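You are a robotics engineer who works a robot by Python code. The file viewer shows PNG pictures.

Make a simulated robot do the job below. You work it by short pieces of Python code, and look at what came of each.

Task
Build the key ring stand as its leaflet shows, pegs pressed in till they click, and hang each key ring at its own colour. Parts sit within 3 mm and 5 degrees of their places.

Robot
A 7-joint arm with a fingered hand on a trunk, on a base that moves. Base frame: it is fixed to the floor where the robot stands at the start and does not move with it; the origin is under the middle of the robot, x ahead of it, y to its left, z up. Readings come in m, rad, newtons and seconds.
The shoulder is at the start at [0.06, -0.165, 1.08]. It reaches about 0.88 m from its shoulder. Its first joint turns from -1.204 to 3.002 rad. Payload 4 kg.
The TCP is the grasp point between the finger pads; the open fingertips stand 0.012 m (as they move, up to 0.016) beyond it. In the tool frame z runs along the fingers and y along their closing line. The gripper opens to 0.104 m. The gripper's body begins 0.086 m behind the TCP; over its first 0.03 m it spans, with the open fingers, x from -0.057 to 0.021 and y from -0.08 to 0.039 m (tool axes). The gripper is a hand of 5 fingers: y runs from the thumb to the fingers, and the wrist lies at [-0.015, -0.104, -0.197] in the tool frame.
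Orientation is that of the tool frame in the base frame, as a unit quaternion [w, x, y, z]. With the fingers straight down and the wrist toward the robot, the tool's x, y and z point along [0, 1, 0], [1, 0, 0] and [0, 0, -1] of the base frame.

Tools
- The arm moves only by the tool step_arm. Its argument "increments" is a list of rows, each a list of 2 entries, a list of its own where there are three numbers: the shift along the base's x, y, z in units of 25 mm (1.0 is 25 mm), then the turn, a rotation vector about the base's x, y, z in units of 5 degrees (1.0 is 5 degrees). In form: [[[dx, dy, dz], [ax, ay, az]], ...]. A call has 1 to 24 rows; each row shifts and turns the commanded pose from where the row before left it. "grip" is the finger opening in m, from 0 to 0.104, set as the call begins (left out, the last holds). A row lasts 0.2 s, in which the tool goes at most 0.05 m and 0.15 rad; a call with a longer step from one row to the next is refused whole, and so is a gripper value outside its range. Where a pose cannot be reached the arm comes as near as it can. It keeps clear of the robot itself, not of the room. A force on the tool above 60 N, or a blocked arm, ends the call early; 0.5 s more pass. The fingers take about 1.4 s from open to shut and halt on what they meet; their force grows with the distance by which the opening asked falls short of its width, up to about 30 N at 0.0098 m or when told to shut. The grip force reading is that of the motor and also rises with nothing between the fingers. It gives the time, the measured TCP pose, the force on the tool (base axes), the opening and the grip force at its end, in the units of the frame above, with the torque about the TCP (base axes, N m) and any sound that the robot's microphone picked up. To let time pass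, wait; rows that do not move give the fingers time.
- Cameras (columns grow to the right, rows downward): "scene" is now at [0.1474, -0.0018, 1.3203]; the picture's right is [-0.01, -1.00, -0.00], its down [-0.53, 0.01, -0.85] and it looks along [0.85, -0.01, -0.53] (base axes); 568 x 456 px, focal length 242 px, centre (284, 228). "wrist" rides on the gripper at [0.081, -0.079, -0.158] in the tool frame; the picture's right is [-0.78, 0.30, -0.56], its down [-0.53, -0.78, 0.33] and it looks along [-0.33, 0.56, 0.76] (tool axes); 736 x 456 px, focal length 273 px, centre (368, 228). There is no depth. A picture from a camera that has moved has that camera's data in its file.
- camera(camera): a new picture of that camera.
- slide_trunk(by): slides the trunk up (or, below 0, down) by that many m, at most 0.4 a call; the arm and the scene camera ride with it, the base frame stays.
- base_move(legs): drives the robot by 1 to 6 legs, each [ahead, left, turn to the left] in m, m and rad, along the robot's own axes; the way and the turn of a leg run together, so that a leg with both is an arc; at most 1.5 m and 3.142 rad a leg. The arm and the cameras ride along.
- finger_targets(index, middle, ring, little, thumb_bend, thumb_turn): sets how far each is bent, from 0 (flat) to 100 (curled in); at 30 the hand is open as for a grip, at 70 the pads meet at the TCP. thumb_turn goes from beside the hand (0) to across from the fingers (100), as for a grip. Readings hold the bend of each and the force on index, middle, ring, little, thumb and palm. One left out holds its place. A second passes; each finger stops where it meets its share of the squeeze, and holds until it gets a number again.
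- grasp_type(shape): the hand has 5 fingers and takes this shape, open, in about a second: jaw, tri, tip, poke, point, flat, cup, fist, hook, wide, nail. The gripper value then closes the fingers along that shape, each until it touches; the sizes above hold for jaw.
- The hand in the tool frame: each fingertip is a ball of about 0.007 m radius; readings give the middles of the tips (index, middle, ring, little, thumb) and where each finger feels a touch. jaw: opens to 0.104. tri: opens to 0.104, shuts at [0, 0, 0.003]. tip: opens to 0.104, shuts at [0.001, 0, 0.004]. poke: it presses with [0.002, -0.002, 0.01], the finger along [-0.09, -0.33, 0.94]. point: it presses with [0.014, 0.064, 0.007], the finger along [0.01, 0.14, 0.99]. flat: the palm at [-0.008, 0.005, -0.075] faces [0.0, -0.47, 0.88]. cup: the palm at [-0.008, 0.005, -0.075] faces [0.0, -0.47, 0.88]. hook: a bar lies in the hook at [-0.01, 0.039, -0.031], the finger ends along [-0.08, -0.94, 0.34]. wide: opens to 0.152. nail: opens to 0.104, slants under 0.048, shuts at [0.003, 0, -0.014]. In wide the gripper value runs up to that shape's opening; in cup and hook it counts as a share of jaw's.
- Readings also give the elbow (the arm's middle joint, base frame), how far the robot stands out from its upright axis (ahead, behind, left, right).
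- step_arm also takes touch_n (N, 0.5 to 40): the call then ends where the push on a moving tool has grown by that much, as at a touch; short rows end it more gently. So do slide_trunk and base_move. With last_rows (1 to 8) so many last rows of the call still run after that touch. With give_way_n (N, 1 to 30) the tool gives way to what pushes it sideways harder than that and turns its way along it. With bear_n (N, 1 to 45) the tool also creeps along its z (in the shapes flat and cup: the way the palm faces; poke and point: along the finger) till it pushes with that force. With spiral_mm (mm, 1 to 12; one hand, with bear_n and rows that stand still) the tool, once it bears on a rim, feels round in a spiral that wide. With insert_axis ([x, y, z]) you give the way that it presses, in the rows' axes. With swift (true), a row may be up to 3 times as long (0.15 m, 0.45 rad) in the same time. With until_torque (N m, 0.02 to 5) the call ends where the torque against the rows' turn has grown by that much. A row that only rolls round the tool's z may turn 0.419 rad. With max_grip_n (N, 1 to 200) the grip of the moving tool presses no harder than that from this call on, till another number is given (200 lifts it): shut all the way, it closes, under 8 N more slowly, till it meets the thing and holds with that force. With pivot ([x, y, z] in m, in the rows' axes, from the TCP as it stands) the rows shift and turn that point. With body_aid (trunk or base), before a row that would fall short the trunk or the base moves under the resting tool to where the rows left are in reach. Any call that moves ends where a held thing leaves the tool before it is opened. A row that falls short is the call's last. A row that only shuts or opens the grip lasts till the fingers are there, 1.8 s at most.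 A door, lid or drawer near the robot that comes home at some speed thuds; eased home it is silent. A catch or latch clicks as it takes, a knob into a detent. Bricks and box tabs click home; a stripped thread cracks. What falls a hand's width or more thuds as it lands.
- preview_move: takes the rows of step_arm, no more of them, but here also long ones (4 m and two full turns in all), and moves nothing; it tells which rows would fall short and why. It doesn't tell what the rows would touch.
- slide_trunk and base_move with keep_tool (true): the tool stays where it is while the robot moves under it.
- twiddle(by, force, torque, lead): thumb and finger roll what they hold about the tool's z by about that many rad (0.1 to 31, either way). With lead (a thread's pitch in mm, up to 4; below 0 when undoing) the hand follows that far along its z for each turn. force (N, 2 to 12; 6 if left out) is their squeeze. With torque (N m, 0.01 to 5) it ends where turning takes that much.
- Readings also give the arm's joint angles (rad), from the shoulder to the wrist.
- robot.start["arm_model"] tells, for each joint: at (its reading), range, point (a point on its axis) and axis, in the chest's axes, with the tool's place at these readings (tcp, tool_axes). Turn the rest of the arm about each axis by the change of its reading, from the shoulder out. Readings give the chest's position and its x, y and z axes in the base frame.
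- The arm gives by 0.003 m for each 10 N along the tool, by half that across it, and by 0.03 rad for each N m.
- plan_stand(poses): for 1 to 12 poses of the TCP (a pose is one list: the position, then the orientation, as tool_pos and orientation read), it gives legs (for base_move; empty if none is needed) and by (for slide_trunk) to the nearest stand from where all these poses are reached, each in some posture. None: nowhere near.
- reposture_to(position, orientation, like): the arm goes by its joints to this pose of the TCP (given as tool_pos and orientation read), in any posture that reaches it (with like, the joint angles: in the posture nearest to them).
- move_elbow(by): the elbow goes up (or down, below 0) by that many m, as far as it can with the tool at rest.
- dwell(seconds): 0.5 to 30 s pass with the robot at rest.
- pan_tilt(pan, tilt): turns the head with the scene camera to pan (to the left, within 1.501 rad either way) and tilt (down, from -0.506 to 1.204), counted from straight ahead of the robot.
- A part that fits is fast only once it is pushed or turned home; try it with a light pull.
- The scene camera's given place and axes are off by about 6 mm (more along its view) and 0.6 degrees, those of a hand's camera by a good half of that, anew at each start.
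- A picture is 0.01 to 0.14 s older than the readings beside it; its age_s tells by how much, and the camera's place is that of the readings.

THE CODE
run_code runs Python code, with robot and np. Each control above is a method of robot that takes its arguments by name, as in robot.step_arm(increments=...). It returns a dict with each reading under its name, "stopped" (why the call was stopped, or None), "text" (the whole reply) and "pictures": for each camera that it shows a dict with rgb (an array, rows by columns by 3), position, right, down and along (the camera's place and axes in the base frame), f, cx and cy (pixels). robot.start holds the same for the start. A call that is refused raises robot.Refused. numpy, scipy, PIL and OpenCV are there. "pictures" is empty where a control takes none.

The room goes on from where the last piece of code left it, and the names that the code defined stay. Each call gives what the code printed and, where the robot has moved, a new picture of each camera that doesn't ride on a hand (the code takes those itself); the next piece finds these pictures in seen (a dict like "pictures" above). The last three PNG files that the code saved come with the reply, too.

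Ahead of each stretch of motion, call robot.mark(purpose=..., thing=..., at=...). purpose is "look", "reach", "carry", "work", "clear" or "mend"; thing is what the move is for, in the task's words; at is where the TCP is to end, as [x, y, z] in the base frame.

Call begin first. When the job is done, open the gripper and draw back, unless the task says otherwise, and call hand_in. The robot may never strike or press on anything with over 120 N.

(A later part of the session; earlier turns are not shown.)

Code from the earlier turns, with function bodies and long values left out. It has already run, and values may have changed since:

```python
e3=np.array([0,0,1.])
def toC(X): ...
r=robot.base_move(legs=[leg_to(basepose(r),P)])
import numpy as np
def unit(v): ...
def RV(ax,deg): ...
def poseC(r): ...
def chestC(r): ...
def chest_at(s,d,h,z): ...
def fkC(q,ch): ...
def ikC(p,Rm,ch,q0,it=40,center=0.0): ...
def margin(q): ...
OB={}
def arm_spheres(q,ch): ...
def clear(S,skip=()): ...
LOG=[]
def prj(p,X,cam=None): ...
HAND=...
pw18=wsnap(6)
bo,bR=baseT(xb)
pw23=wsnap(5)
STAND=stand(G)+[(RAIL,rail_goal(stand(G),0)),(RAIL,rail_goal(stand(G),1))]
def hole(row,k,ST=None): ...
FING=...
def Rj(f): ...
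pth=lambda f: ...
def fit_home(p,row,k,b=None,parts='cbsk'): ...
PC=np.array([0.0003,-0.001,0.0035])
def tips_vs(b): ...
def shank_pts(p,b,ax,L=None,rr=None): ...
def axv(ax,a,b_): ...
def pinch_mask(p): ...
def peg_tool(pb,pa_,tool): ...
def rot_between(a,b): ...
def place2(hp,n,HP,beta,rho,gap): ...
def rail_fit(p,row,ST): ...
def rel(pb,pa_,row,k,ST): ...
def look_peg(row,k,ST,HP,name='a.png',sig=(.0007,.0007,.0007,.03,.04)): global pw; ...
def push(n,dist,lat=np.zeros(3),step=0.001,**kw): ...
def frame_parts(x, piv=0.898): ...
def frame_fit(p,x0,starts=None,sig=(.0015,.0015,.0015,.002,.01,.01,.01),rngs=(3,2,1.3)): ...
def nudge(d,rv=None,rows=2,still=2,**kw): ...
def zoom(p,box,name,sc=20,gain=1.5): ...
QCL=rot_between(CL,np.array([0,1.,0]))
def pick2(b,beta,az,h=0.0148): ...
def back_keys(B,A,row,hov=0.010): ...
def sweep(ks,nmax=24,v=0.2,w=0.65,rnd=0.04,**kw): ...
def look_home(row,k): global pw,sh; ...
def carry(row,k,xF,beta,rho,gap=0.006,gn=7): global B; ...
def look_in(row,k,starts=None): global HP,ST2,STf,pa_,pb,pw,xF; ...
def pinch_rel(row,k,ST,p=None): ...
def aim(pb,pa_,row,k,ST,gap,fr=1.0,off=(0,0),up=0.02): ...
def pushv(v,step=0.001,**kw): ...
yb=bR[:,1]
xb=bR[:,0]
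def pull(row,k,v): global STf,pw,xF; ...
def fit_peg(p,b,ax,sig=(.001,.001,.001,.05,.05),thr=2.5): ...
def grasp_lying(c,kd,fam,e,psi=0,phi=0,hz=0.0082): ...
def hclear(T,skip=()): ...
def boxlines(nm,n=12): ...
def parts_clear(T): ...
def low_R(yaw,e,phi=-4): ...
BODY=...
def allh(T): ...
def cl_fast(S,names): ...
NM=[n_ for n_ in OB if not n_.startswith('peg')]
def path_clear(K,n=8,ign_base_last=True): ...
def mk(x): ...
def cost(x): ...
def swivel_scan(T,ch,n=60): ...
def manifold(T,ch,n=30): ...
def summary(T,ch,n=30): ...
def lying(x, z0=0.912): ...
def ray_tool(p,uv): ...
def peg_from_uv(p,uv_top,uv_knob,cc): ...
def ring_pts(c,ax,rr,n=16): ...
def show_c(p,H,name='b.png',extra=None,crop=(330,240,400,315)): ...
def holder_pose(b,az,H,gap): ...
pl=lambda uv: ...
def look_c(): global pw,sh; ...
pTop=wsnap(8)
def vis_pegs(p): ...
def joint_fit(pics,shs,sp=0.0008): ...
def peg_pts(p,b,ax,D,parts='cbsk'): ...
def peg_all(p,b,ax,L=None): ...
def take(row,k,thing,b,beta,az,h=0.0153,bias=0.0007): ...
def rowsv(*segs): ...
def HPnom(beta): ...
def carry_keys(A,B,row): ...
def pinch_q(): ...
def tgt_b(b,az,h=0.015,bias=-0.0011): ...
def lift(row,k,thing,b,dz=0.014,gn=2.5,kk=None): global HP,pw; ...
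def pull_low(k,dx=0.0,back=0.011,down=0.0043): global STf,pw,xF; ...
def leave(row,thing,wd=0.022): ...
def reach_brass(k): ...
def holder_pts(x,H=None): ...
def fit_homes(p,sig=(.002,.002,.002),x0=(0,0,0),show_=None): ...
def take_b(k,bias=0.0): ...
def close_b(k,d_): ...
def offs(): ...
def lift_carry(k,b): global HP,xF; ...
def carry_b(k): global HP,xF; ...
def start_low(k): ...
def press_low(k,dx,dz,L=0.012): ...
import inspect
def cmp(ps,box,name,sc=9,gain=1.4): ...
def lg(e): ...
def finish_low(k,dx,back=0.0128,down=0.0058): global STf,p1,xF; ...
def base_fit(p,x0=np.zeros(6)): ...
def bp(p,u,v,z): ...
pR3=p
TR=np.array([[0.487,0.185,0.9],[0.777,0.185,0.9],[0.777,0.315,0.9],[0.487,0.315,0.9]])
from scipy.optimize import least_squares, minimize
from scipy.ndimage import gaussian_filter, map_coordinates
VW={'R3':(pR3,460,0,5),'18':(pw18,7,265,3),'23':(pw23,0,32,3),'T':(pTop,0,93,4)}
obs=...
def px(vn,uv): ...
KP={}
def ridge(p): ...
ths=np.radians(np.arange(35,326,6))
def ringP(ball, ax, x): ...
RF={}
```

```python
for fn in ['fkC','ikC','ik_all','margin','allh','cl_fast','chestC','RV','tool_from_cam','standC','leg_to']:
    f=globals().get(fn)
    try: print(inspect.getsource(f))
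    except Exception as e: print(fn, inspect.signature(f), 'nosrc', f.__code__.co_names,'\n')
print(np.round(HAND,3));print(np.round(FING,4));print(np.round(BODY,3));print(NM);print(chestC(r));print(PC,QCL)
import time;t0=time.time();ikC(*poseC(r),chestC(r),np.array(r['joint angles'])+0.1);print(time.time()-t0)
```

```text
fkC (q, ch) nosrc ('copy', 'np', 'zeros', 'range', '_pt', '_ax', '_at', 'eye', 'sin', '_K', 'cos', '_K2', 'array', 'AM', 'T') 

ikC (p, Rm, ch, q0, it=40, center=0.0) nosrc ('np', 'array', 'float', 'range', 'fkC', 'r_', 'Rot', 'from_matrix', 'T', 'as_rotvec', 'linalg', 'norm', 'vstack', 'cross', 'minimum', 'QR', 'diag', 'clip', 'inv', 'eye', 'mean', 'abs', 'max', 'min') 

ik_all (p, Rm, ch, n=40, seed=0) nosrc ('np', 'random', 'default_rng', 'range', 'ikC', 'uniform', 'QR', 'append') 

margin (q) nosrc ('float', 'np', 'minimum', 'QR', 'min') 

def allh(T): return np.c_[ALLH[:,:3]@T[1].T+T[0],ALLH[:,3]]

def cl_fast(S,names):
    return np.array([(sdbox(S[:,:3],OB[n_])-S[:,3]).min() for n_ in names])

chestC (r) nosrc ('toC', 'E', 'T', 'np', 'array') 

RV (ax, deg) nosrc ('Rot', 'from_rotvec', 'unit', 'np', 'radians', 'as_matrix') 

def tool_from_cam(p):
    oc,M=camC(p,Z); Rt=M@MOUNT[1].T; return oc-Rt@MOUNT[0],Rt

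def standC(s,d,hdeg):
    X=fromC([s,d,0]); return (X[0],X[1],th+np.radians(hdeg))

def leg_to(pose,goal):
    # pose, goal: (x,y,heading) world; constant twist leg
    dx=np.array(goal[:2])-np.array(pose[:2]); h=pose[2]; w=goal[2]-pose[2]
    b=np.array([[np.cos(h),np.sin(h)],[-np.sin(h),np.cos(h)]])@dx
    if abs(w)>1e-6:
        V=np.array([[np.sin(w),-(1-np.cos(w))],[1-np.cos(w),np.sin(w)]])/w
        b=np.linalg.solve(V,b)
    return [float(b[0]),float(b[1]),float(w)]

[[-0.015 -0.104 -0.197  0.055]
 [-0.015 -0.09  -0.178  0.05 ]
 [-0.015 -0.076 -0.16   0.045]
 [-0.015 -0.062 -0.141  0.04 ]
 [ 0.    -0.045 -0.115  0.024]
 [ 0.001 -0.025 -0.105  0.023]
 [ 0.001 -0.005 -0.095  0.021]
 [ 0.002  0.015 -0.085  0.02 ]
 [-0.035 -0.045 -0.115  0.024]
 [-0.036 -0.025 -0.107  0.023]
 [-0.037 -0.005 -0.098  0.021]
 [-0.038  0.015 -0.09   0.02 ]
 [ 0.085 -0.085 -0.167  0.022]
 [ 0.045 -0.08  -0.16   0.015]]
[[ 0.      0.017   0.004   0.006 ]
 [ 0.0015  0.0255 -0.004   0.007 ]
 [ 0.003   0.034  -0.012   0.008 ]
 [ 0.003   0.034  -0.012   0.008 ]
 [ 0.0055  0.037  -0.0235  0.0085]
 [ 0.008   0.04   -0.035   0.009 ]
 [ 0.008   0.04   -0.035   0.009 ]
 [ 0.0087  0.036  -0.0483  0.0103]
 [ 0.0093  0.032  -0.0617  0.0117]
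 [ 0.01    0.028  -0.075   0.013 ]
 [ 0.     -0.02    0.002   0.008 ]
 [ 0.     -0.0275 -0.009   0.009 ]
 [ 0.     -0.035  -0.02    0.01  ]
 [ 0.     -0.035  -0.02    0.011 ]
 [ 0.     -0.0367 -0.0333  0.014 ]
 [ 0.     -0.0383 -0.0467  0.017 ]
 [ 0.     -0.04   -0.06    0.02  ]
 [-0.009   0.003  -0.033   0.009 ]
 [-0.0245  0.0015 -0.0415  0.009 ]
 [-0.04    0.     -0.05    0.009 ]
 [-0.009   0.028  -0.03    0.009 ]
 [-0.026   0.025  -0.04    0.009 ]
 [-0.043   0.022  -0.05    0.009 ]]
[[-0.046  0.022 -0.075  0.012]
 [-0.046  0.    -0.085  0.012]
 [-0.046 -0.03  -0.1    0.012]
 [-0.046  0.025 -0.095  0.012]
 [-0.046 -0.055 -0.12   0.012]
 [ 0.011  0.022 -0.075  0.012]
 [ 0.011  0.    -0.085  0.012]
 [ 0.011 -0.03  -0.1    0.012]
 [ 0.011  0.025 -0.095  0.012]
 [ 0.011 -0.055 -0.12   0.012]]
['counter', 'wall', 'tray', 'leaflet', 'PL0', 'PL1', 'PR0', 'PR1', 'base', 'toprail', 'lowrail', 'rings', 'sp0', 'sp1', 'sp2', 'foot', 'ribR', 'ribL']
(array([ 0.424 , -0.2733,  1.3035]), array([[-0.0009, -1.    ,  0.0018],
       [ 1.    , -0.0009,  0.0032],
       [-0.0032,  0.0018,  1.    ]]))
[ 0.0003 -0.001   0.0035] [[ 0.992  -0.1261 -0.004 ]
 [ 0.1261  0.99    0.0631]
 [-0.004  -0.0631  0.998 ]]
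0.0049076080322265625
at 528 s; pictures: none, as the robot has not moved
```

```python
STAND_old=STAND
STAND=frame_parts(np.r_[0,0.001,0,np.radians(0.68),0,0,0])
Q=RV([0,0,1],0.68);c0=STAND_old[0][1][0].copy()
for k in ['PL0','PL1','PR0','PR1','base','toprail','lowrail']+[f'{a}p{i}' for a in 'sb' for i in range(4)]:
    o=OB[k];OB[k]=(c0+Q@(o[0]-c0)+[0,0.001,0],Q@o[1],o[2])
bR=Q@bR;xb=Q@xb;yb=Q@yb
print([ (hole(r_,k)[0]*1000).round(1) for r_ in (0,1) for k in range(4)],xb,yb)
NM=[k for k in OB]
COLS=['red','green','black','cream','blue','orange','grey','purple']
ROW=[['blue','red','grey','black'],['green','cream','purple','orange']]
def key_home(col):
    i=COLS.index(col);fr=i%2==0;t=unit(np.array([0,1.0 if fr else -1.0,0.026]))
    ball=np.array([0.5082+0.036*i,0.2122 if fr else 0.2843,0.8992]);n=unit(e3-t*t[2])
    return ball,np.array([np.cross(t,n),t,n]).T   # columns: b, t, n
PK=np.array([0.0008,-0.002,0.0038])
def grasp_in_key(g,lam,sg=1,h=0.0):
    l=np.radians(lam);t=np.array([0,1.,0]);n=e3
    z=-n*np.cos(l)+t*np.sin(l);x=sg*(-t*np.cos(l)-n*np.sin(l));Rn=np.array([x,np.cross(z,x),z]).T@QCL
    return t*g+n*h-Rn@PK,Rn
def comp(A,B): return A[0]+A[1]@B[0],A[1]@B[1]
def inv(A): return -A[1].T@A[0],A[1].T
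def key_hang(row,k,out,up=0.0,al=0,rho=0,psi=0,ST=None,side=0.0):
    # ring centre at 'out' from the rail face, 'up' above the peg's axis
    hp,n=hole(row,k,ST);x_=unit(np.cross(e3,n));u=np.cross(n,x_)
    R0=np.array([np.cross(-u,n),-u,n]).T
    Rk=RV(u,-psi)@RV(-n,rho)@RV(x_,-al)@R0
    c=hp+n*out+u*up+x_*side
    return c+Rk[:,1]*0.010,Rk
K=key_hang(0,0,0.035,0,20,10,10);print(K[1].round(2));T=comp(K,grasp_in_key(0.02,40));print(T[0],T[1].T.round(2))
FOB=np.array([[0,y,0,r_] for y,r_ in ((0.012,0.0062),(0.025,0.0068),(0.04,0.0073),(0.055,0.0078),(0.07,0.008),(0.08,0.0065),(0.09,0.003))])
def fob(K): return np.c_[FOB[:,:3]@K[1].T+K[0],FOB[:,3]]
def hang_box(row,k):
    hp,n=hole(row,k);OB[f'key{row}{k}']=(hp+n*0.017-e3*0.06,bR.copy(),np.array([0.009,0.009,0.055]))
import itertools
def hang_clear(row,k,g,lam,al,rho,psi,sg=1,det=False):
    G=grasp_in_key(g,lam,sg);res=[]
    for out,up in ((0.037,0.003),(0.016,0.001),(0.016,-0.007)):
        K=key_hang(row,k,out,up,al,rho,psi);T=comp(K,G);S=allh(T)
        names=[n_ for n_ in OB if n_ not in('rings','tray','counter','foot')]
        c=cl_fast(S,names);cf=cl_fast(fob(K),names)
        res+=[(round(c.min(),3),names[c.argmin()]),(round(cf.min()+0.005,3),'fob-'+names[cf.argmin()])]
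    return res if det else min(res)
for row,k in ((0,0),(0,3),(1,0),(1,3)):
  for sg in (1,-1):
    out=[]
    for g,lam,al,rho,psi in itertools.product((0.015,0.03),(20,30,40,50),(0,15),(-12,0,12),(-20,0,20)):
        c=hang_clear(row,k,g,lam,al,rho,psi,sg);out.append((min(c[0],0.012)-1e-4*(abs(al)+abs(rho)+abs(psi)*0.6),c,g,lam,al,rho,psi))
    out.sort(reverse=True);print(row,k,sg);[print('   ',o[1:]) for o in out[:7]]
```

```text
[array([ 222.3,  467.8, 1129.5]), array([ 270.1,  472.1, 1129.5]), array([ 317.9,  476.5, 1129.5]), array([ 365.7,  480.9, 1129.5]), array([ 227.8,  408. , 1033.7]), array([ 275.6,  412.4, 1033.7]), array([ 323.4,  416.8, 1033.7]), array([ 371.2,  421.2, 1033.7])] [0.9958 0.0917 0.    ] [-0.0917  0.9958  0.    ]
[[-0.98 -0.19 -0.02]
 [ 0.08 -0.33 -0.94]
 [ 0.17 -0.93  0.34]]
[0.2217 0.4201 1.1043] [[ 0.28  0.84  0.47]
 [ 0.96 -0.22 -0.18]
 [-0.05  0.5  -0.86]]
0 0 1
    ((np.float64(0.002), 'PL1'), 0.03, 40, 0, 0, 0)
    ((np.float64(0.001), 'sp1'), 0.015, 40, 0, 0, 0)
    ((np.float64(0.001), 'leaflet'), 0.015, 30, 0, 0, 0)
    ((np.float64(0.0), 'PL1'), 0.03, 50, 0, 0, 0)
    ((np.float64(0.001), 'sp1'), 0.03, 40, 0, 12, -20)
    ((np.float64(0.002), 'fob-lowrail'), 0.03, 30, 15, 12, -20)
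    ((np.float64(0.002), 'fob-lowrail'), 0.03, 30, 15, -12, 20)
0 0 -1
    ((np.float64(0.008), 'PL1'), 0.03, 20, 0, 0, -20)
    ((np.float64(0.003), 'leaflet'), 0.015, 30, 0, 0, 0)
    ((np.float64(0.002), 'leaflet'), 0.03, 30, 0, 0, 0)
    ((np.float64(0.002), 'leaflet'), 0.03, 30, 0, -12, 0)
    ((np.float64(0.003), 'fob-lowrail'), 0.03, 20, 0, 12, -20)
    ((np.float64(0.003), 'fob-lowrail'), 0.015, 20, 0, 12, -20)
    ((np.float64(0.001), 'sp1'), 0.03, 30, 0, 0, -20)
0 3 1
    ((np.float64(0.002), 'leaflet'), 0.03, 20, 0, 0, 20)
    ((np.float64(0.003), 'fob-lowrail'), 0.03, 20, 0, -12, 20)
    ((np.float64(0.0), 'sp2'), 0.03, 40, 0, 0, 0)
    ((np.float64(0.001), 'sp2'), 0.03, 30, 0, 12, 0)
    ((np.float64(0.002), 'PR1'), 0.03, 30, 0, 12, -20)
    ((np.float64(-0.001), 'sp2'), 0.015, 30, 0, 0, 0)
    ((np.float64(0.0), 'PR1'), 0.03, 40, 0, -12, 0)
0 3 -1
    ((np.float64(0.009), 'PR1'), 0.03, 20, 0, 12, 0)
    ((np.float64(0.004), 'PR1'), 0.03, 20, 0, 0, 0)
    ((np.float64(0.004), 'PR1'), 0.015, 20, 0, 0, 0)
    ((np.float64(0.003), 'sp3'), 0.03, 30, 0, 0, 0)
    ((np.float64(0.003), 'sp3'), 0.015, 30, 0, 0, 0)
    ((np.float64(0.003), 'sp3'), 0.03, 30, 0, 12, 0)
    ((np.float64(0.003), 'PR1'), 0.03, 20, 0, 12, -20)
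1 0 1
    ((np.float64(-0.002), 'bp1'), 0.015, 50, 15, 12, 0)
    ((np.float64(-0.002), 'PL0'), 0.03, 50, 15, -12, 20)
    ((np.float64(-0.004), 'PL0'), 0.03, 50, 15, 0, 20)
    ((np.float64(-0.006), 'leaflet'), 0.015, 50, 15, 0, 0)
    ((np.float64(-0.005), 'leaflet'), 0.03, 50, 15, 12, 0)
    ((np.float64(-0.005), 'leaflet'), 0.015, 40, 15, 0, 20)
    ((np.float64(-0.004), 'leaflet'), 0.015, 40, 15, -12, 20)
1 0 -1
    ((np.float64(0.001), 'bp0'), 0.03, 30, 15, 12, -20)
    ((np.float64(-0.003), 'ribR'), 0.03, 20, 0, 0, -20)
    ((np.float64(-0.002), 'bp1'), 0.015, 20, 15, 12, -20)
    ((np.float64(-0.005), 'leaflet'), 0.03, 30, 0, 0, -20)
    ((np.float64(-0.006), 'bp1'), 0.03, 40, 0, 0, -20)
    ((np.float64(-0.005), 'ribR'), 0.03, 40, 0, 12, -20)
    ((np.float64(-0.004), 'ribR'), 0.03, 20, 15, 12, -20)
1 3 1
    ((np.float64(-0.0), 'PR0'), 0.015, 50, 15, 12, -20)
    ((np.float64(-0.004), 'leaflet'), 0.03, 20, 0, -12, 20)
    ((np.float64(-0.004), 'bp2'), 0.015, 50, 15, 12, 0)
    ((np.float64(-0.005), 'bp2'), 0.03, 50, 15, 12, 0)
    ((np.float64(-0.006), 'leaflet'), 0.03, 30, 0, -12, 20)
    ((np.float64(-0.007), 'bp2'), 0.015, 50, 15, 0, 0)
    ((np.float64(-0.008), 'leaflet'), 0.03, 50, 15, 0, 0)
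1 3 -1
    ((np.float64(0.009), 'PR0'), 0.03, 20, 0, 12, 0)
    ((np.float64(0.008), 'bp2'), 0.03, 20, 15, 12, 0)
    ((np.float64(0.008), 'PR0'), 0.03, 20, 15, 12, -20)
    ((np.float64(0.003), 'PR0'), 0.03, 20, 0, 0, 0)
    ((np.float64(0.002), 'leaflet'), 0.03, 30, 0, 0, 0)
    ((np.float64(0.003), 'bp3'), 0.03, 30, 0, 12, 0)
    ((np.float64(0.003), 'PR0'), 0.03, 20, 15, 0, -20)
at 528 s; pictures: none, as the robot has not moved
```

```python
from scipy.optimize import differential_evolution
def set_keys(lst):
    for k_ in [k_ for k_ in OB if k_.startswith('key')]: OB.pop(k_)
    for row,k in lst: hang_box(row,k)
def sdb_all(P,names):
    C=np.array([OB[n_][0] for n_ in names]);Rm=np.array([OB[n_][1] for n_ in names]);H=np.array([OB[n_][2] for n_ in names])
    L=np.abs(np.einsum('bij,bni->bnj',Rm,P[None,:,:3]-C[:,None]))-H[:,None]
    return (np.linalg.norm(np.maximum(L,0),axis=2)+np.minimum(L.max(2),0))-P[None,:,3]
def hang_clear(row,k,g,lam,al,rho,psi,sg=1,det=False):
    G=grasp_in_key(g,lam,sg);res=[]
    names=[n_ for n_ in OB if n_ not in('rings','tray','counter','foot','wall')]
    for out,up in ((0.037,0.003),(0.018,0.001),(0.018,-0.007)):
        K=key_hang(row,k,out,up,al,rho,psi);T=comp(K,G);S=allh(T)
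        D=sdb_all(S,names);cf=sdb_all(fob(K),names).min(1);i,j=np.unravel_index(D.argmin(),D.shape)
        res+=[(round(float(D.min()),4),names[i],int(j)),(round(float(cf.min())+0.005,4),'fob-'+names[cf.argmin()],-1)]
    return res if det else min(res)
t0=time.time()
for row,k in ((0,0),(0,1),(0,3),(1,0),(1,1),(1,3)):
  set_keys([(0,j) for j in range(4) if (row,k)>(0,j)]+[(1,j) for j in range(4) if (row,k)>(1,j)])
  for sg in (1,-1):
    f=lambda x:-(min(hang_clear(row,k,*x,sg)[0],0.014)-1.2e-5*(x[2]**2*0.7+x[3]**2+0.4*x[4]**2))
    s=differential_evolution(f,[(0.012,0.065),(0,52),(-15,20),(-15,15),(-25,25)],seed=0,maxiter=40,popsize=10,tol=0.02,polish=False)
    print(row,k,sg,(s.x*[1000,1,1,1,1]).round(0),hang_clear(row,k,*s.x,sg))
print(time.time()-t0, len(HAND),len(BODY))
```

```text
0 0 1 [ 56.  49.   1.  -4. -11.] (0.0085, 'PL1', 35)
0 0 -1 [ 45.  18.  -1.  -9. -19.] (0.0133, 'fob-lowrail', -1)
0 1 1 [ 59.  48.   1.  -3. -17.] (0.0078, 'fob-lowrail', -1)
0 1 -1 [ 42.  17.  -2.  -6. -18.] (0.0134, 'fob-lowrail', -1)
0 3 1 [21. 29.  2.  3. -9.] (0.0053, 'PR1', 25)
0 3 -1 [43.  8.  1.  3. -8.] (0.006, 'key02', 25)
1 0 1 [64. 52. 19. -5. 17.] (0.0132, 'PL0', 37)
1 0 -1 [ 56.  21.   3.  -3. -25.] (0.014, 'ribR', 12)
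1 1 1 [ 47.   3.  -8. -14.   8.] (0.0059, 'base', 43)
1 1 -1 [ 45.   6.   3.  -1. -18.] (0.0141, 'key10', 25)
1 3 1 [ 65.  10.  -1. -14.  14.] (0.008, 'key12', 38)
1 3 -1 [64.  1. 11. -1. -2.] (0.0141, 'key12', 25)
83.12780165672302 14 10
at 528 s; pictures: none, as the robot has not moved
```

```python
def hang_clear(row,k,g,lam,al,rho,psi,sg=1,det=False):
    G=grasp_in_key(g,lam,sg);res=[]
    names=[n_ for n_ in OB if n_ not in('wall',)]
    for out,up in ((0.037,0.003),(0.018,0.001),(0.018,-0.007)):
        K=key_hang(row,k,out,up,al,rho,psi);T=comp(K,G);S=allh(T)
        D=sdb_all(S,names);cf=sdb_all(fob(K),names).min(1);cf[names.index('base')]+=0.008;i,j=np.unravel_index(D.argmin(),D.shape)
        res+=[(round(float(D.min()),4),names[i],int(j)),(round(float(cf.min())+0.005,4),'fob-'+names[cf.argmin()],-1)]
    return res if det else min(res)
ch=chestC(r)
def keys_before(row,k): set_keys([(0,j) for j in range(4) if (row,k)>(0,j)]+[(1,j) for j in range(4) if (row,k)>(1,j)])
for row,k,sg,x in ((0,0,1,(0.055,46,1,0,-8)),(0,3,1,(0.055,46,1,0,-8)),(0,0,-1,(0.045,20,0,0,-18)),(1,0,-1,(0.056,21,3,-3,-25)),(1,3,-1,(0.056,21,3,0,-10))):
    keys_before(row,k);print(row,k,sg,x,hang_clear(row,k,*x,sg,det=True))
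    G=grasp_in_key(x[0],x[1],sg);T=comp(key_hang(row,k,0.037,0.003,*x[2:]),G);print('  hang',T[0].round(3),T[1].T.round(2).tolist());summary(T,ch,12)
    T=comp(key_home(ROW[row][k]),G);print('  pick',ROW[row][k],T[0].round(3),parts_clear(T));summary(T,ch,12)
```

```text
-0.11]
  pick black [0.579 0.265 0.904] {'wrist': (0.051, 'rings'), 'body': (0.025, 'rings'), 'cam': (0.04, 'counter'), 'idx': (-0.005, 'rings'), 'thumb': (-0.01, 'rings'), 'curl': (0.012, 'rings')}
    elbow [ 0.6  -0.17  0.97] clr 0.056 [ 0.07  0.    0.32  1.78  0.96 -1.33 -2.08]
    elbow [ 0.77 -0.19  1.02] clr 0.089 [ 0.03  0.58 -0.19  1.78  1.29 -0.78 -1.78]
    elbow [ 0.82 -0.17  1.06] clr 0.09 [ 0.13  0.8  -0.45  1.78  1.41 -0.54 -1.69]
    elbow [ 0.86 -0.14  1.11] clr 0.09 [ 0.29  0.96 -0.75  1.78  1.51 -0.34 -1.64]
    elbow [ 0.88 -0.11  1.16] clr 0.09 [ 0.59  1.07 -1.17  1.78  1.69 -0.14 -1.67]
    elbow [ 0.88 -0.08  1.2 ] clr 0.09 [ 0.93  1.1  -1.61  1.78 -2.11 -0.05  2.26]
    elbow [ 0.87 -0.04  1.25] clr 0.09 [ 1.33  1.04 -2.13  1.78 -1.57 -0.25  1.89]
    elbow [ 0.59 -0.17  0.97] clr 0.056 [ 0.08  0.    0.33  1.78 -2.18  1.34  1.06]
    elbow [ 0.77 -0.19  1.02] clr 0.089 [ 0.03  0.57 -0.18  1.78 -1.85  0.78  1.36]
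    elbow [ 0.82 -0.17  1.06] clr 0.09 [ 0.12  0.79 -0.44  1.78 -1.74  0.55  1.45]
    elbow [ 0.86 -0.14  1.11] clr 0.09 [ 0.29  0.95 -0.74  1.78 -1.63  0.34  1.5 ]
    elbow [ 0.88 -0.11  1.16] clr 0.09 [ 0.59  1.07 -1.16  1.78 -1.45  0.14  1.48]
    elbow [ 0.88 -0.08  1.2 ] clr 0.09 [ 0.92  1.1  -1.59  1.78  0.95  0.04 -0.8 ]
    elbow [ 0.88 -0.04  1.24] clr 0.09 [ 1.26  1.06 -2.04  1.78  1.54  0.21 -1.25]
0 0 -1 (0.045, 20, 0, 0, -18) [(0.0137, 'leaflet', 0), (0.0083, 'fob-lowrail', -1), (0.0088, 'PL1', 24), (0.0148, 'fob-sp0', -1), (0.0088, 'PL1', 24), (0.0219, 'fob-toprail', -1)]
  hang [0.226 0.427 1.08 ] [[0.02, -0.36, -0.93], [-0.9, -0.41, 0.14], [-0.43, 0.84, -0.34]]
    elbow [0.51 0.02 1.07] clr -0.045 [ 0.72 -0.21 -0.27  1.13  1.08 -0.91 -2.24]
    elbow [0.61 0.07 1.11] clr -0.026 [ 0.95  0.12 -0.94  1.13  1.63 -0.5  -2.1 ]
    elbow [0.64 0.09 1.16] clr -0.022 [ 1.11  0.2  -1.26  1.13  2.03 -0.31 -2.23]
    elbow [0.64 0.1  1.2 ] clr -0.015 [ 1.26  0.23 -1.54  1.13  2.72 -0.2  -2.69]
    elbow [0.64 0.12 1.24] clr -0.008 [ 1.41  0.21 -1.81  1.13 -2.56 -0.21  2.81]
    elbow [0.62 0.12 1.29] clr 0.0 [ 1.58  0.14 -2.14  1.13 -1.88 -0.37  2.4 ]
    elbow [0.51 0.02 1.07] clr -0.045 [ 0.72 -0.21 -0.27  1.13 -2.06  0.91  0.9 ]
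    elbow [0.61 0.07 1.11] clr -0.027 [ 0.95  0.12 -0.93  1.13 -1.52  0.5   1.04]
    elbow [0.64 0.09 1.16] clr -0.022 [ 1.11  0.2  -1.26  1.13 -1.11  0.31  0.92]
    elbow [0.64 0.1  1.2 ] clr -0.015 [ 1.26  0.23 -1.54  1.13 -0.43  0.2   0.46]
    elbow [0.64 0.12 1.25] clr -0.008 [ 1.42  0.21 -1.82  1.13  0.61  0.21 -0.35]
    elbow [0.62 0.12 1.29] clr -0.001 [ 1.55  0.16 -2.08  1.13  1.18  0.33 -0.7 ]
    elbow [0.59 0.12 1.33] clr 0.007 [ 1.7   0.04 -2.41  1.13  1.57  0.53 -0.8 ]
  pick blue [0.654 0.255 0.904] {'wrist': (0.035, 'leaflet'), 'body': (0.033, 'rings'), 'cam': (0.116, 'leaflet'), 'idx': (-0.004, 'rings'), 'thumb': (-0.001, 'rings'), 'curl': (0.008, 'rings')}
    elbow [ 0.58 -0.12  0.98] clr 0.045 [ 0.24 -0.03 -0.13  1.72 -0.74 -1.74  1.75]
    elbow [0.79 0.01 1.15] clr 0.045 [ 0.94  0.71 -1.4   1.72 -2.65  1.89 -0.33]
    elbow [0.79 0.03 1.19] clr 0.045 [ 1.16  0.71 -1.7   1.72 -2.47  1.79 -0.17]
    elbow [0.78 0.06 1.24] clr 0.045 [ 1.38  0.66 -2.    1.72 -2.3   1.66 -0.04]
    elbow [0.76 0.08 1.29] clr 0.045 [ 1.57  0.56 -2.29  1.72 -2.13  1.5   0.08]
1 0 -1 (0.056, 21, 3, -3, -25) [(0.0151, 'ribR', 12), (0.0142, 'fob-bp0', -1), (0.0145, 'bp0', 43), (0.0147, 'fob-bp0', -1), (0.0151, 'PL0', 24), (0.0223, 'fob-lowrail', -1)]
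  hang [0.236 0.366 0.973] [[0.14, -0.39, -0.91], [-0.86, -0.51, 0.09], [-0.5, 0.77, -0.41]]
    elbow [ 0.53 -0.03  1.03] clr -0.036 [ 0.54 -0.15 -0.32  1.17  1.16 -0.98 -2.41]
    elbow [0.63 0.03 1.07] clr -0.012 [ 0.78  0.17 -0.96  1.17  1.73 -0.57 -2.34]
    elbow [0.65 0.06 1.11] clr -0.007 [ 0.95  0.25 -1.28  1.17  2.14 -0.39 -2.48]
    elbow [0.65 0.1  1.2 ] clr -0.007 [ 1.26  0.25 -1.85  1.17 -2.72 -0.28  2.81]
    elbow [0.63 0.12 1.25] clr -0.014 [ 1.43  0.17 -2.18  1.17 -2.04 -0.42  2.39]
    elbow [ 0.52 -0.03  1.03] clr -0.039 [ 0.53 -0.18 -0.26  1.17 -2.03  1.02  0.71]
    elbow [0.63 0.03 1.07] clr -0.011 [ 0.8   0.18 -1.    1.17 -1.37  0.54  0.8 ]
    elbow [0.65 0.06 1.12] clr -0.007 [ 0.96  0.25 -1.31  1.17 -0.96  0.38  0.64]
    elbow [0.66 0.09 1.16] clr -0.006 [ 1.13  0.27 -1.61  1.17 -0.28  0.27  0.18]
    elbow [0.65 0.1  1.2 ] clr -0.008 [ 1.29  0.24 -1.89  1.17  0.53  0.29 -0.41]
    elbow [0.63 0.12 1.24] clr -0.013 [ 1.43  0.17 -2.18  1.17  1.09  0.42 -0.74]
  pick green [0.543 0.231 0.904] {'wrist': (0.076, 'rings'), 'body': (0.032, 'rings'), 'cam': (0.141, 'rings'), 'idx': (-0.004, 'rings'), 'thumb': (-0.001, 'rings'), 'curl': (0.007, 'rings')}
    elbow [ 0.68 -0.01  1.04] clr 0.096 [ 0.6   0.27 -0.19  1.18  1.1  -1.87 -1.04]
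    elbow [ 0.75 -0.    1.09] clr 0.117 [ 0.72  0.52 -0.66  1.18  1.52 -1.59 -0.97]
    elbow [0.78 0.01 1.14] clr 0.122 [ 0.9   0.65 -1.07  1.18  1.83 -1.38 -0.99]
    elbow [0.79 0.03 1.19] clr 0.122 [ 1.13  0.7  -1.5   1.18  2.13 -1.21 -1.07]
    elbow [0.79 0.05 1.23] clr 0.122 [ 1.35  0.67 -1.91  1.18  2.45 -1.07 -1.2 ]
    elbow [ 0.69 -0.01  1.05] clr 0.098 [ 0.61  0.3  -0.25  1.18 -1.99  1.84  2.12]
    elbow [ 0.75 -0.    1.09] clr 0.12 [ 0.74  0.54 -0.72  1.18 -1.57  1.56  2.17]
    elbow [0.78 0.01 1.14] clr 0.122 [ 0.93  0.66 -1.14  1.18 -1.27  1.36  2.14]
    elbow [0.79 0.04 1.19] clr 0.122 [ 1.16  0.7  -1.56  1.18 -0.97  1.18  2.06]
    elbow [0.78 0.06 1.24] clr 0.122 [ 1.38  0.67 -1.97  1.18 -0.64  1.05  1.92]
    elbow [0.76 0.08 1.28] clr 0.122 [ 1.56  0.57 -2.34  1.18 -0.28  0.97  1.72]
1 3 -1 (0.056, 21, 3, 0, -10) [(0.0177, 'rings', 12), (0.0145, 'fob-bp3', -1), (0.0041, 'PR0', 34), (0.0148, 'fob-bp3', -1), (0.0041, 'PR0', 34), (0.0228, 'fob-bp3', -1)]
  hang [0.375 0.378 0.973] [[-0.01, -0.43, -0.9], [-0.95, -0.27, 0.14], [-0.3, 0.86, -0.4]]
    elbow [ 0.57 -0.07  0.99] clr 0.048 [ 0.38 -0.03 -0.12  1.43  1.11 -0.98 -2.29]
    elbow [ 0.71 -0.03  1.04] clr 0.054 [ 0.58  0.4  -0.75  1.43  1.54 -0.49 -2.11]
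    elbow [0.74 0.   1.09] clr 0.054 [ 0.77  0.53 -1.1   1.43  1.87 -0.26 -2.19]
    elbow [0.76 0.03 1.14] clr 0.054 [ 0.96  0.58 -1.4   1.43  2.63 -0.12 -2.78]
    elbow [0.76 0.05 1.18] clr 0.053 [ 1.14  0.59 -1.68  1.43 -2.29 -0.15  2.31]
    elbow [0.75 0.07 1.22] clr 0.053 [ 1.33  0.54 -1.98  1.43 -1.77 -0.31  1.98]
    elbow [0.72 0.09 1.26] clr 0.053 [ 1.49  0.46 -2.26  1.43 -1.54 -0.49  1.94]
    elbow [ 0.58 -0.07  0.99] clr 0.048 [ 0.38 -0.03 -0.12  1.43 -2.03  0.98  0.85]
    elbow [ 0.71 -0.03  1.05] clr 0.053 [ 0.58  0.4  -0.76  1.43 -1.6   0.49  1.03]
    elbow [0.74 0.   1.09] clr 0.053 [ 0.78  0.53 -1.11  1.43 -1.27  0.26  0.94]
    elbow [0.76 0.03 1.14] clr 0.054 [ 0.96  0.58 -1.4   1.43 -0.5   0.12  0.36]
    elbow [0.76 0.05 1.18] clr 0.054 [ 1.16  0.58 -1.71  1.43  0.94  0.17 -0.9 ]
    elbow [0.74 0.08 1.23] clr 0.054 [ 1.37  0.53 -2.05  1.43  1.44  0.36 -1.19]
    elbow [0.71 0.1  1.28] clr 0.054 [ 1.53  0.42 -2.34  1.43  1.65  0.54 -1.2 ]
  pick orange [0.687 0.231 0.904] {'wrist': (0.076, 'rings'), 'body': (0.032, 'rings'), 'cam': (0.141, 'rings'), 'idx': (-0.004, 'rings'), 'thumb': (-0.001, 'rings'), 'curl': (0.007, 'rings')}
    elbow [ 0.76 -0.01  1.09] clr 0.119 [ 0.7   0.56 -0.31  0.95  1.33 -1.86 -1.28]
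    elbow [ 0.8  -0.01  1.14] clr 0.124 [ 0.84  0.73 -0.83  0.95  1.76 -1.64 -1.27]
    elbow [0.82 0.   1.18] clr 0.124 [ 1.03  0.81 -1.28  0.95  2.07 -1.48 -1.33]
    elbow [0.59 0.12 1.22] clr 0.125 [ 1.36 -0.05  1.99  0.95 -1.42 -1.82 -2.25]
    elbow [0.62 0.12 1.27] clr 0.125 [ 1.51  0.05  2.37  0.95 -1.79 -1.62 -2.24]
    elbow [ 0.76 -0.01  1.09] clr 0.119 [ 0.7   0.55 -0.3   0.95 -1.82  1.87  1.86]
    elbow [ 0.8  -0.01  1.14] clr 0.125 [ 0.84  0.73 -0.82  0.95 -1.39  1.64  1.87]
    elbow [ 0.82 -0.    1.18] clr 0.125 [ 1.02  0.81 -1.26  0.95 -1.08  1.49  1.82]
    elbow [0.82 0.02 1.23] clr 0.125 [ 1.28  0.81 -1.82  0.95 -0.7   1.34  1.69]
    elbow [0.8  0.05 1.27] clr 0.125 [ 1.51  0.72 -2.35  0.95 -0.28  1.25  1.52]
at 528 s; pictures: none, as the robot has not moved
```

```python
def summ(T,ch,n=10):
    M=[q for q in manifold(T,ch,n) if margin(q)>0.1 and q[5]>0];rows=sorted([(fkC(q,ch)[2][3],clear(arm_spheres(q,ch)),q) for q in M],key=lambda a:a[0][2]);last=None
    if not rows: print('    none')
    for el,c,q in rows:
        if el[2]>1.12 and (last is None or abs(el[2]-last)>0.05): print('    elbow',el.round(2),'clr',c[0],q.round(2));last=el[2]
for row,k,sg,x in ((0,0,1,(0.055,46,1,0,-8)),(0,1,1,(0.055,46,1,0,-8)),(0,3,1,(0.055,46,1,0,-8)),(1,0,1,(0.06,50,18,0,15)),(1,3,1,(0.06,50,18,0,15))):
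    keys_before(row,k);print(row,k,sg,x,hang_clear(row,k,*x,sg,det=True))
    G=grasp_in_key(x[0],x[1],sg);T=comp(key_hang(row,k,0.037,0.003,*x[2:]),G);print('  hang',T[0].round(3),T[1].T.round(2).tolist());summ(T,ch)
    T=comp(key_home(ROW[row][k]),G);print('  pick',ROW[row][k],T[0].round(3));summ(T,ch)
# silver peg placing poses used earlier
for i in (104,117,147):
    d=LOG[i][1];print(toC(d['tool_pos']).round(3),poseC(d)[1].T.round(2).tolist(),d['joint angles'])
```

```text
0 0 1 (0.055, 46, 1, 0, -8) [(0.0136, 'lowrail', 24), (0.007, 'fob-lowrail', -1), (0.005, 'PL1', 34), (0.0148, 'fob-sp0', -1), (0.005, 'PL1', 34), (0.0222, 'fob-toprail', -1)]
  hang [0.228 0.427 1.07 ] [[-0.04, 0.73, 0.68], [0.99, 0.1, -0.04], [-0.09, 0.67, -0.73]]
    none
  pick blue [0.651 0.265 0.904]
    elbow [ 0.87 -0.16  1.12] clr 0.09 [ 0.18  1.02 -0.57  1.68 -1.19  0.45  1.06]
    elbow [ 0.89 -0.13  1.18] clr 0.09 [ 0.5   1.16 -1.05  1.68 -0.66  0.27  0.69]
    elbow [ 0.9  -0.09  1.23] clr 0.09 [ 1.05  1.2  -1.76  1.68  0.39  0.24 -0.2 ]
0 1 1 (0.055, 46, 1, 0, -8) [(0.0136, 'lowrail', 24), (0.007, 'fob-lowrail', -1), (0.0012, 'key00', 37), (0.0148, 'fob-sp1', -1), (0.0012, 'key00', 37), (0.0222, 'fob-toprail', -1)]
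  hang [0.276 0.431 1.07 ] [[-0.04, 0.73, 0.68], [0.99, 0.1, -0.04], [-0.09, 0.67, -0.73]]
    none
  pick red [0.507 0.265 0.904]
    elbow [ 0.85 -0.09  1.12] clr 0.09 [ 0.58  0.92 -1.14  1.82 -2.41  0.23  2.38]
0 3 1 (0.055, 46, 1, 0, -8) [(0.0136, 'lowrail', 24), (0.007, 'fob-lowrail', -1), (0.0012, 'key02', 37), (0.0148, 'fob-sp3', -1), (0.0012, 'key02', 37), (0.0222, 'fob-toprail', -1)]
  hang [0.372 0.44  1.07 ] [[-0.04, 0.73, 0.68], [0.99, 0.1, -0.04], [-0.09, 0.67, -0.73]]
    elbow [0.5  0.06 1.13] clr -0.014 [ 0.96 -0.22 -0.74  1.04  2.72  1.72 -0.83]
    elbow [0.56 0.11 1.22] clr 0.014 [ 1.32 -0.03 -1.46  1.04 -2.75  1.73 -0.39]
    elbow [0.55 0.12 1.28] clr 0.03 [ 1.52 -0.05 -1.81  1.04 -2.37  1.61 -0.21]
    elbow [0.53 0.12 1.34] clr 0.032 [ 1.71 -0.13 -2.18  1.04 -2.01  1.43 -0.09]
  pick black [0.579 0.265 0.904]
    elbow [ 0.86 -0.13  1.12] clr 0.09 [ 0.36  0.99 -0.85  1.78 -1.59  0.28  1.51]
    elbow [ 0.88 -0.1   1.17] clr 0.09 [ 0.71  1.09 -1.32  1.78 -1.29  0.08  1.37]
    elbow [ 0.88 -0.05  1.23] clr 0.09 [ 1.18  1.07 -1.94  1.78  1.49  0.17 -1.24]
1 0 1 (0.06, 50, 18, 0, 15) [(0.0, 'leaflet', 0), (0.0168, 'fob-bp0', -1), (0.0117, 'PL0', 37), (0.0137, 'fob-bp0', -1), (0.0117, 'PL0', 37), (0.0217, 'fob-bp0', -1)]
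  hang [0.229 0.347 0.973] [[0.28, 0.88, 0.38], [0.95, -0.31, 0.01], [0.12, 0.35, -0.93]]
    none
  pick green [0.546 0.227 0.904]
    none
1 3 1 (0.06, 50, 18, 0, 15) [(0.0132, 'leaflet', 0), (0.0168, 'fob-bp3', -1), (-0.0044, 'bp2', 40), (0.0137, 'fob-bp3', -1), (-0.0022, 'key12', 37), (0.0217, 'fob-bp3', -1)]
  hang [0.372 0.36  0.973] [[0.28, 0.88, 0.38], [0.95, -0.31, 0.01], [0.12, 0.35, -0.93]]
    elbow [0.47 0.09 1.21] clr -0.029 [ 1.26 -0.29 -1.5   0.55 -2.44  1.9  -0.32]
  pick orange [0.69  0.227 0.904]
    elbow [0.53 0.08 1.15] clr 0.035 [ 1.06 -0.22  1.25  0.42  1.03  1.9  -1.98]
[0.273 0.445 1.13 ] [[0.7, 0.6, 0.39], [0.52, -0.06, -0.85], [-0.48, 0.8, -0.36]] [1.573, 0.038, -1.639, 1.154, -2.124, 1.183, 0.433]
[0.323 0.442 1.131] [[0.69, 0.62, 0.38], [0.52, -0.05, -0.85], [-0.51, 0.78, -0.36]] [1.567, 0.197, -1.62, 1.307, -2.126, 1.18, 0.396]
[0.368 0.45  1.128] [[0.69, 0.61, 0.38], [0.52, -0.07, -0.85], [-0.49, 0.79, -0.37]] [1.457, 0.293, -1.443, 1.353, -2.213, 1.264, 0.286]
at 528 s; pictures: none, as the robot has not moved
```

```python
for order in ('LR','RL'):
  for k in (0,1,2,3):
    set_keys([(0,j) for j in range(4) if (j<k if order=='LR' else j>k)])
    f=lambda x:-(min(hang_clear(0,k,x[0],45,*x[1:],1)[0],0.012)-1.2e-5*(x[1]**2*0.7+x[2]**2+0.4*x[3]**2))
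    s=differential_evolution(f,[(0.03,0.062),(-10,10),(-12,12),(-20,20)],seed=0,maxiter=18,popsize=8,tol=0.02,polish=False)
    print(order,k,(s.x*[1000,1,1,1]).round(0),hang_clear(0,k,s.x[0],45,*s.x[1:],1,det=True)[:4])
set_keys([])
x=(0.055,45,0,0,-6);G=grasp_in_key(x[0],x[1],1)
for bs,cz in ((0.28,1.31),(0.28,1.40),(0.20,1.31),(0.20,1.40)):
    ch=chest_at(bs,-0.274,90,cz);print('base',bs,cz)
    for k in (0,3): print('  hang',k);summ(comp(key_hang(0,k,0.037,0.003,*x[2:]),G),ch,8)
    for col in ('red','grey'): print('  pick',col);summ(comp(key_home(col),G),ch,8)
```

```text
LR 0 [46.  1. -6. -8.] [(0.0087, 'leaflet', 0), (0.0081, 'fob-lowrail', -1), (0.0081, 'sp1', 29), (0.0147, 'fob-sp0', -1)]
LR 1 [ 53.   1.  -2. -16.] [(0.0074, 'leaflet', 0), (0.0075, 'fob-lowrail', -1), (0.0075, 'key00', 37), (0.0148, 'fob-sp1', -1)]
LR 2 [ 53.   2.  -4. -15.] [(0.008, 'leaflet', 0), (0.0075, 'fob-lowrail', -1), (0.0076, 'sp3', 31), (0.0147, 'fob-sp2', -1)]
LR 3 [ 55.   3.  -1. -10.] [(0.0131, 'lowrail', 34), (0.0047, 'fob-lowrail', -1), (0.0048, 'key02', 37), (0.0148, 'fob-sp3', -1)]
RL 0 [53.  3. -2.  4.] [(0.0144, 'lowrail', 24), (0.0042, 'fob-lowrail', -1), (0.0042, 'PL1', 35), (0.0148, 'fob-sp0', -1)]
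RL 1 [58.  0. 10. -0.] [(0.0082, 'lowrail', 24), (0.0086, 'fob-lowrail', -1), (0.0082, 'key02', 26), (0.0144, 'fob-sp1', -1)]
RL 2 [58.  0. 10. -0.] [(0.0082, 'lowrail', 24), (0.0086, 'fob-lowrail', -1), (0.0082, 'key03', 26), (0.0144, 'fob-sp2', -1)]
RL 3 [53. -0.  6. -1.] [(0.0134, 'lowrail', 24), (0.0085, 'fob-lowrail', -1), (0.0083, 'sp2', 39), (0.0147, 'fob-sp3', -1)]
base 0.28 1.31
  hang 0
    elbow [0.42 0.11 1.22] clr 0.012 [ 1.31 -0.02 -1.49  1.1  -2.75  1.76 -0.3 ]
    elbow [0.41 0.12 1.29] clr 0.02 [ 1.52 -0.04 -1.85  1.1  -2.37  1.64 -0.11]
    elbow [0.38 0.12 1.35] clr 0.02 [ 1.71 -0.14 -2.2   1.1  -2.01  1.46  0.02]
  hang 3
    elbow [0.54 0.1  1.24] clr 0.016 [ 1.34  0.36 -1.54  1.37 -2.69  1.67 -0.32]
    elbow [0.54 0.11 1.29] clr 0.026 [ 1.52  0.34 -1.83  1.37 -2.47  1.57 -0.17]
    elbow [0.52 0.12 1.34] clr 0.028 [ 1.7   0.27 -2.11  1.37 -2.25  1.43 -0.03]
  pick red
    elbow [ 0.73 -0.16  1.13] clr 0.091 [ 0.2   1.02 -0.6   1.67 -1.18  0.45  1.06]
    elbow [ 0.75 -0.13  1.18] clr 0.091 [ 0.52  1.15 -1.08  1.67 -0.65  0.28  0.69]
    elbow [ 0.75 -0.09  1.24] clr 0.091 [ 1.06  1.18 -1.79  1.66  0.4   0.24 -0.2 ]
  pick grey
    elbow [ 0.72 -0.16  1.12] clr 0.097 [ 0.19  0.97 -0.18  1.05 -0.97  1.1   0.6 ]
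    elbow [ 0.75 -0.15  1.17] clr 0.097 [ 0.35  1.15 -0.67  1.05 -0.53  0.95  0.42]
    elbow [ 0.76 -0.12  1.23] clr 0.097 [ 0.88  1.24 -1.55  1.05  0.01  0.89  0.15]
base 0.28 1.4
  hang 0
    elbow [0.4  0.1  1.28] clr 0.02 [ 1.21 -0.08 -1.63  0.94 -2.75  1.6  -0.19]
    elbow [0.39 0.11 1.33] clr 0.02 [ 1.4  -0.12 -2.    0.94 -2.37  1.49 -0.03]
    elbow [0.34 0.11 1.39] clr 0.02 [ 1.59 -0.27 -2.46  0.94 -1.9   1.28  0.11]
  hang 3
    elbow [ 0.37 -0.02  1.13] clr -0.008 [ 0.58 -0.21 -0.22  1.24  2.31  1.32 -1.08]
    elbow [0.53 0.1  1.3 ] clr 0.026 [ 1.27  0.3  -1.71  1.24 -2.7   1.51 -0.18]
    elbow [0.5  0.12 1.37] clr 0.028 [ 1.49  0.23 -2.1   1.24 -2.4   1.38  0.02]
  pick red
    elbow [ 0.64 -0.18  1.12] clr 0.091 [ 0.05  0.63 -0.25  1.4  -1.4   0.72  0.84]
    elbow [ 0.69 -0.15  1.18] clr 0.091 [ 0.2   0.86 -0.67  1.4  -0.94  0.47  0.65]
    elbow [ 0.72 -0.11  1.23] clr 0.091 [ 0.53  1.   -1.23  1.4  -0.13  0.34  0.09]
    elbow [ 0.72 -0.05  1.29] clr 0.091 [ 1.01  0.99 -1.97  1.4   0.84  0.44 -0.61]
  pick grey
    elbow [ 0.61 -0.07  1.14] clr 0.097 [ 0.47  0.46  0.79  0.66 -2.11  1.55  0.33]
    elbow [ 0.7  -0.11  1.19] clr 0.097 [ 0.39  0.86 -0.49  0.66 -0.78  1.13  0.28]
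    elbow [ 0.72 -0.08  1.25] clr 0.097 [ 0.7   0.99 -1.45  0.66  0.05  1.04  0.02]
base 0.2 1.31
  hang 0
    elbow [0.42 0.11 1.22] clr 0.01 [ 1.29  0.21 -1.47  1.32 -2.76  1.76 -0.32]
    elbow [0.41 0.12 1.27] clr 0.02 [ 1.47  0.2  -1.75  1.32 -2.51  1.67 -0.16]
    elbow [0.4  0.12 1.33] clr 0.02 [ 1.64  0.15 -2.02  1.32 -2.27  1.54 -0.02]
    elbow [0.35 0.12 1.39] clr 0.02 [ 1.84 -0.   -2.38  1.32 -1.95  1.31  0.12]
  hang 3
    elbow [0.52 0.08 1.23] clr 0.014 [ 1.31  0.55 -1.49  1.47 -2.72  1.59 -0.39]
    elbow [0.52 0.09 1.29] clr 0.024 [ 1.51  0.53 -1.8   1.47 -2.53  1.5  -0.23]
    elbow [0.5  0.1  1.34] clr 0.028 [ 1.7   0.47 -2.1   1.47 -2.35  1.38 -0.09]
  pick red
    elbow [ 0.65 -0.18  1.12] clr 0.091 [ 0.07  0.99 -0.32  1.5  -1.06  0.69  0.85]
    elbow [ 0.67 -0.16  1.18] clr 0.091 [ 0.3   1.17 -0.76  1.5  -0.62  0.53  0.6 ]
    elbow [ 0.68 -0.12  1.23] clr 0.091 [ 0.84  1.26 -1.51  1.5  -0.01  0.46  0.16]
    elbow [ 0.67 -0.07  1.28] clr 0.091 [ 1.47  1.17 -2.36  1.5   0.66  0.54 -0.33]
  pick grey
    elbow [ 0.62 -0.09  1.12] clr 0.097 [ 0.5   0.84  0.08  0.54 -1.36  1.47  0.42]
    elbow [ 0.65 -0.09  1.18] clr 0.097 [ 0.69  1.06 -1.    0.54 -0.4   1.27  0.26]
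base 0.2 1.4
  hang 0
    elbow [0.4  0.1  1.28] clr 0.02 [ 1.22  0.16 -1.62  1.18 -2.76  1.61 -0.19]
    elbow [0.38 0.12 1.35] clr 0.02 [ 1.43  0.11 -2.    1.18 -2.43  1.48  0.01]
    elbow [0.34 0.13 1.4 ] clr 0.02 [ 1.62 -0.02 -2.37  1.18 -2.1   1.3   0.17]
  hang 3
    elbow [ 0.34 -0.02  1.12] clr -0.01 [ 0.55 -0.06 -0.18  1.34  2.45  1.3  -1.17]
    elbow [0.51 0.08 1.31] clr 0.026 [ 1.27  0.49 -1.7   1.33 -2.72  1.43 -0.22]
    elbow [0.49 0.1  1.37] clr 0.028 [ 1.51  0.41 -2.11  1.33 -2.47  1.3  -0.  ]
  pick red
    elbow [ 0.35 -0.02  1.12] clr 0.071 [ 0.6  -0.09  1.33  1.22 -2.76  1.78  0.25]
    elbow [ 0.62 -0.16  1.18] clr 0.091 [ 0.16  0.86 -0.47  1.22 -0.9   0.71  0.53]
    elbow [ 0.65 -0.13  1.23] clr 0.091 [ 0.41  1.02 -1.    1.22 -0.33  0.58  0.22]
    elbow [ 0.65 -0.08  1.28] clr 0.091 [ 0.85  1.07 -1.73  1.22  0.38  0.58 -0.22]
  pick grey
    none
at 528 s; pictures: none, as the robot has not moved
```

```python
D=[]
for e in LOG:
    d=e[1]
    if d.get('shape')=='tip' and 'fingertips' in d:
        T=np.array(d['fingertips']);D.append(np.r_[T[0],T[4],d['width'],d['finger forces'][0],d['bend'][0],d['bend'][4]])
D=np.unique(np.array(D),axis=0)
sep=np.linalg.norm(D[:,:3]-D[:,3:6],axis=1)
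for lo,hi in ((0.011,0.018),(0.018,0.026),(0.026,0.033),(0.033,0.036),(0.036,0.040),(0.040,0.05),(0.05,0.08),(0.08,0.2)):
    m=(sep>lo)&(sep<=hi)&(D[:,7]<7)
    if m.sum(): print(lo,hi,m.sum(),'index',(D[m,:3].mean(0)*1000).round(1),'thumb',(D[m,3:6].mean(0)*1000).round(1),'w',D[m,6].mean().round(4),'sd',(D[m,:6].std(0)*1000).round(1))
for i in range(131,142): d=LOG[i][1];print(i,toC(d['tool_pos']).round(4),np.array(d['fingertips'])[[0,4]].tolist(),d.get('touch'),d['width'],poseC(d)[1][2].round(2))
zoom(pTop,(60,230,230,345),'a.png',8,3.0)
```

```text
0.011 0.018 67 index [1.6 5.7 4.2] thumb [-0.1 -8.8  2.8] w 0.0008 sd [0.6 1.3 0.7 0.7 1.1 0.6]
0.018 0.026 3 index [0.9 9.6 5.3] thumb [  0.1 -14.    3.1] w 0.0064 sd [0.4 0.3 0.1 0.6 0.3 0. ]
0.026 0.033 4 index [ 0.4 13.5  4. ] thumb [ -0.2 -15.8   2.7] w 0.0153 sd [0.6 1.1 0.3 0.5 1.6 0.3]
0.033 0.036 1 index [ 0.1 16.4  4.2] thumb [  0.  -16.9   3.2] w 0.0186 sd [0. 0. 0. 0. 0. 0.]
0.036 0.04 20 index [ 0.2 18.2  4.3] thumb [ -0.1 -19.4   2.9] w 0.0225 sd [0.4 0.6 0.4 0.4 0.5 0.5]
0.04 0.05 5 index [-0.2 20.9  4.3] thumb [  0.  -23.8   2.8] w 0.0288 sd [0.2 1.1 0.3 0.  1.7 0. ]
0.05 0.08 11 index [ 0.2 31.5  3.9] thumb [  0.3 -33.5   3.2] w 0.0502 sd [0.4 6.  0.5 0.4 4.9 0.4]
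0.08 0.2 2 index [ 0.8 58.   2. ] thumb [ -0.1 -58.6   2. ] w 0.0957 sd [0.7 0.2 0.3 0.1 0.5 0.3]
131 [0.3438 0.3695 0.9723] [[0.0, 0.0197, 0.004], [0.0, -0.0229, 0.0028]] None 0.0285 [-0.88 -0.   -0.48]
132 [0.3261 0.4304 0.9426] [[0.0, 0.0197, 0.004], [0.0, -0.0229, 0.0028]] None 0.0285 [-0.91 -0.07 -0.42]
133 [0.3259 0.4626 0.9235] [[0.0, 0.0197, 0.004], [0.0, -0.0229, 0.0028]] None 0.0285 [-0.91 -0.05 -0.41]
134 [0.3274 0.4613 0.9207] [[-0.0006, 0.021, 0.0046], [0.0, -0.0229, 0.0028]] [[0.0035, 0.022, 0.0093], None, None, None, None] 0.0268 [-0.91 -0.05 -0.41]
135 [0.328  0.461  0.9201] [[-0.0001, 0.0222, 0.0046], [0.0, -0.0229, 0.0028]] [[0.004, 0.0217, 0.0083], None, None, None, [0.0067, -0.0219, 0.0056]] 0.0274 [-0.91 -0.02 -0.41]
136 [0.3284 0.4613 0.9206] [[0.0006, 0.0098, 0.0054], [-0.0002, -0.0136, 0.0036]] [[0.0023, 0.0063, 0.006], None, None, None, [0.0008, -0.0076, 0.0038]] 0.0068 [-0.91 -0.02 -0.4 ]
137 [0.3257 0.4454 0.9323] [[0.0006, 0.0094, 0.0052], [-0.0003, -0.0142, 0.0031]] [[0.001, 0.0042, 0.0041], None, None, None, [0.0003, -0.0074, 0.0038]] 0.0063 [-0.91 -0.05 -0.41]
138 [0.4296 0.346  0.9848] [[0.0006, 0.0094, 0.0052], [-0.0003, -0.0142, 0.0031]] [[0.0014, 0.0029, 0.0046], None, None, None, [0.001, -0.008, 0.0038]] 0.0062 [-0.85 -0.07 -0.52]
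139 [0.852  0.2666 0.9241] [[0.0006, 0.0094, 0.0052], [-0.0003, -0.0142, 0.0031]] [[0.0011, 0.0042, 0.0038], None, None, None, [0.0009, -0.009, 0.0032]] 0.0062 [ 0.5   0.09 -0.86]
140 [0.8516 0.2657 0.912 ] [[0.0006, 0.0094, 0.0052], [-0.0003, -0.0142, 0.0031]] [[0.0006, 0.0039, 0.0041], None, None, None, [0.0013, -0.0079, 0.0041]] 0.0062 [ 0.5   0.09 -0.86]
141 [0.8518 0.2654 0.9091] [[0.0014, 0.0101, 0.0054], [0.0009, -0.0135, 0.003]] [[0.0009, 0.0051, 0.0038], None, None, None, [-0.0015, -0.0115, 0.007]] 0.0067 [ 0.5   0.09 -0.86]
at 528 s; pictures: a.png
```

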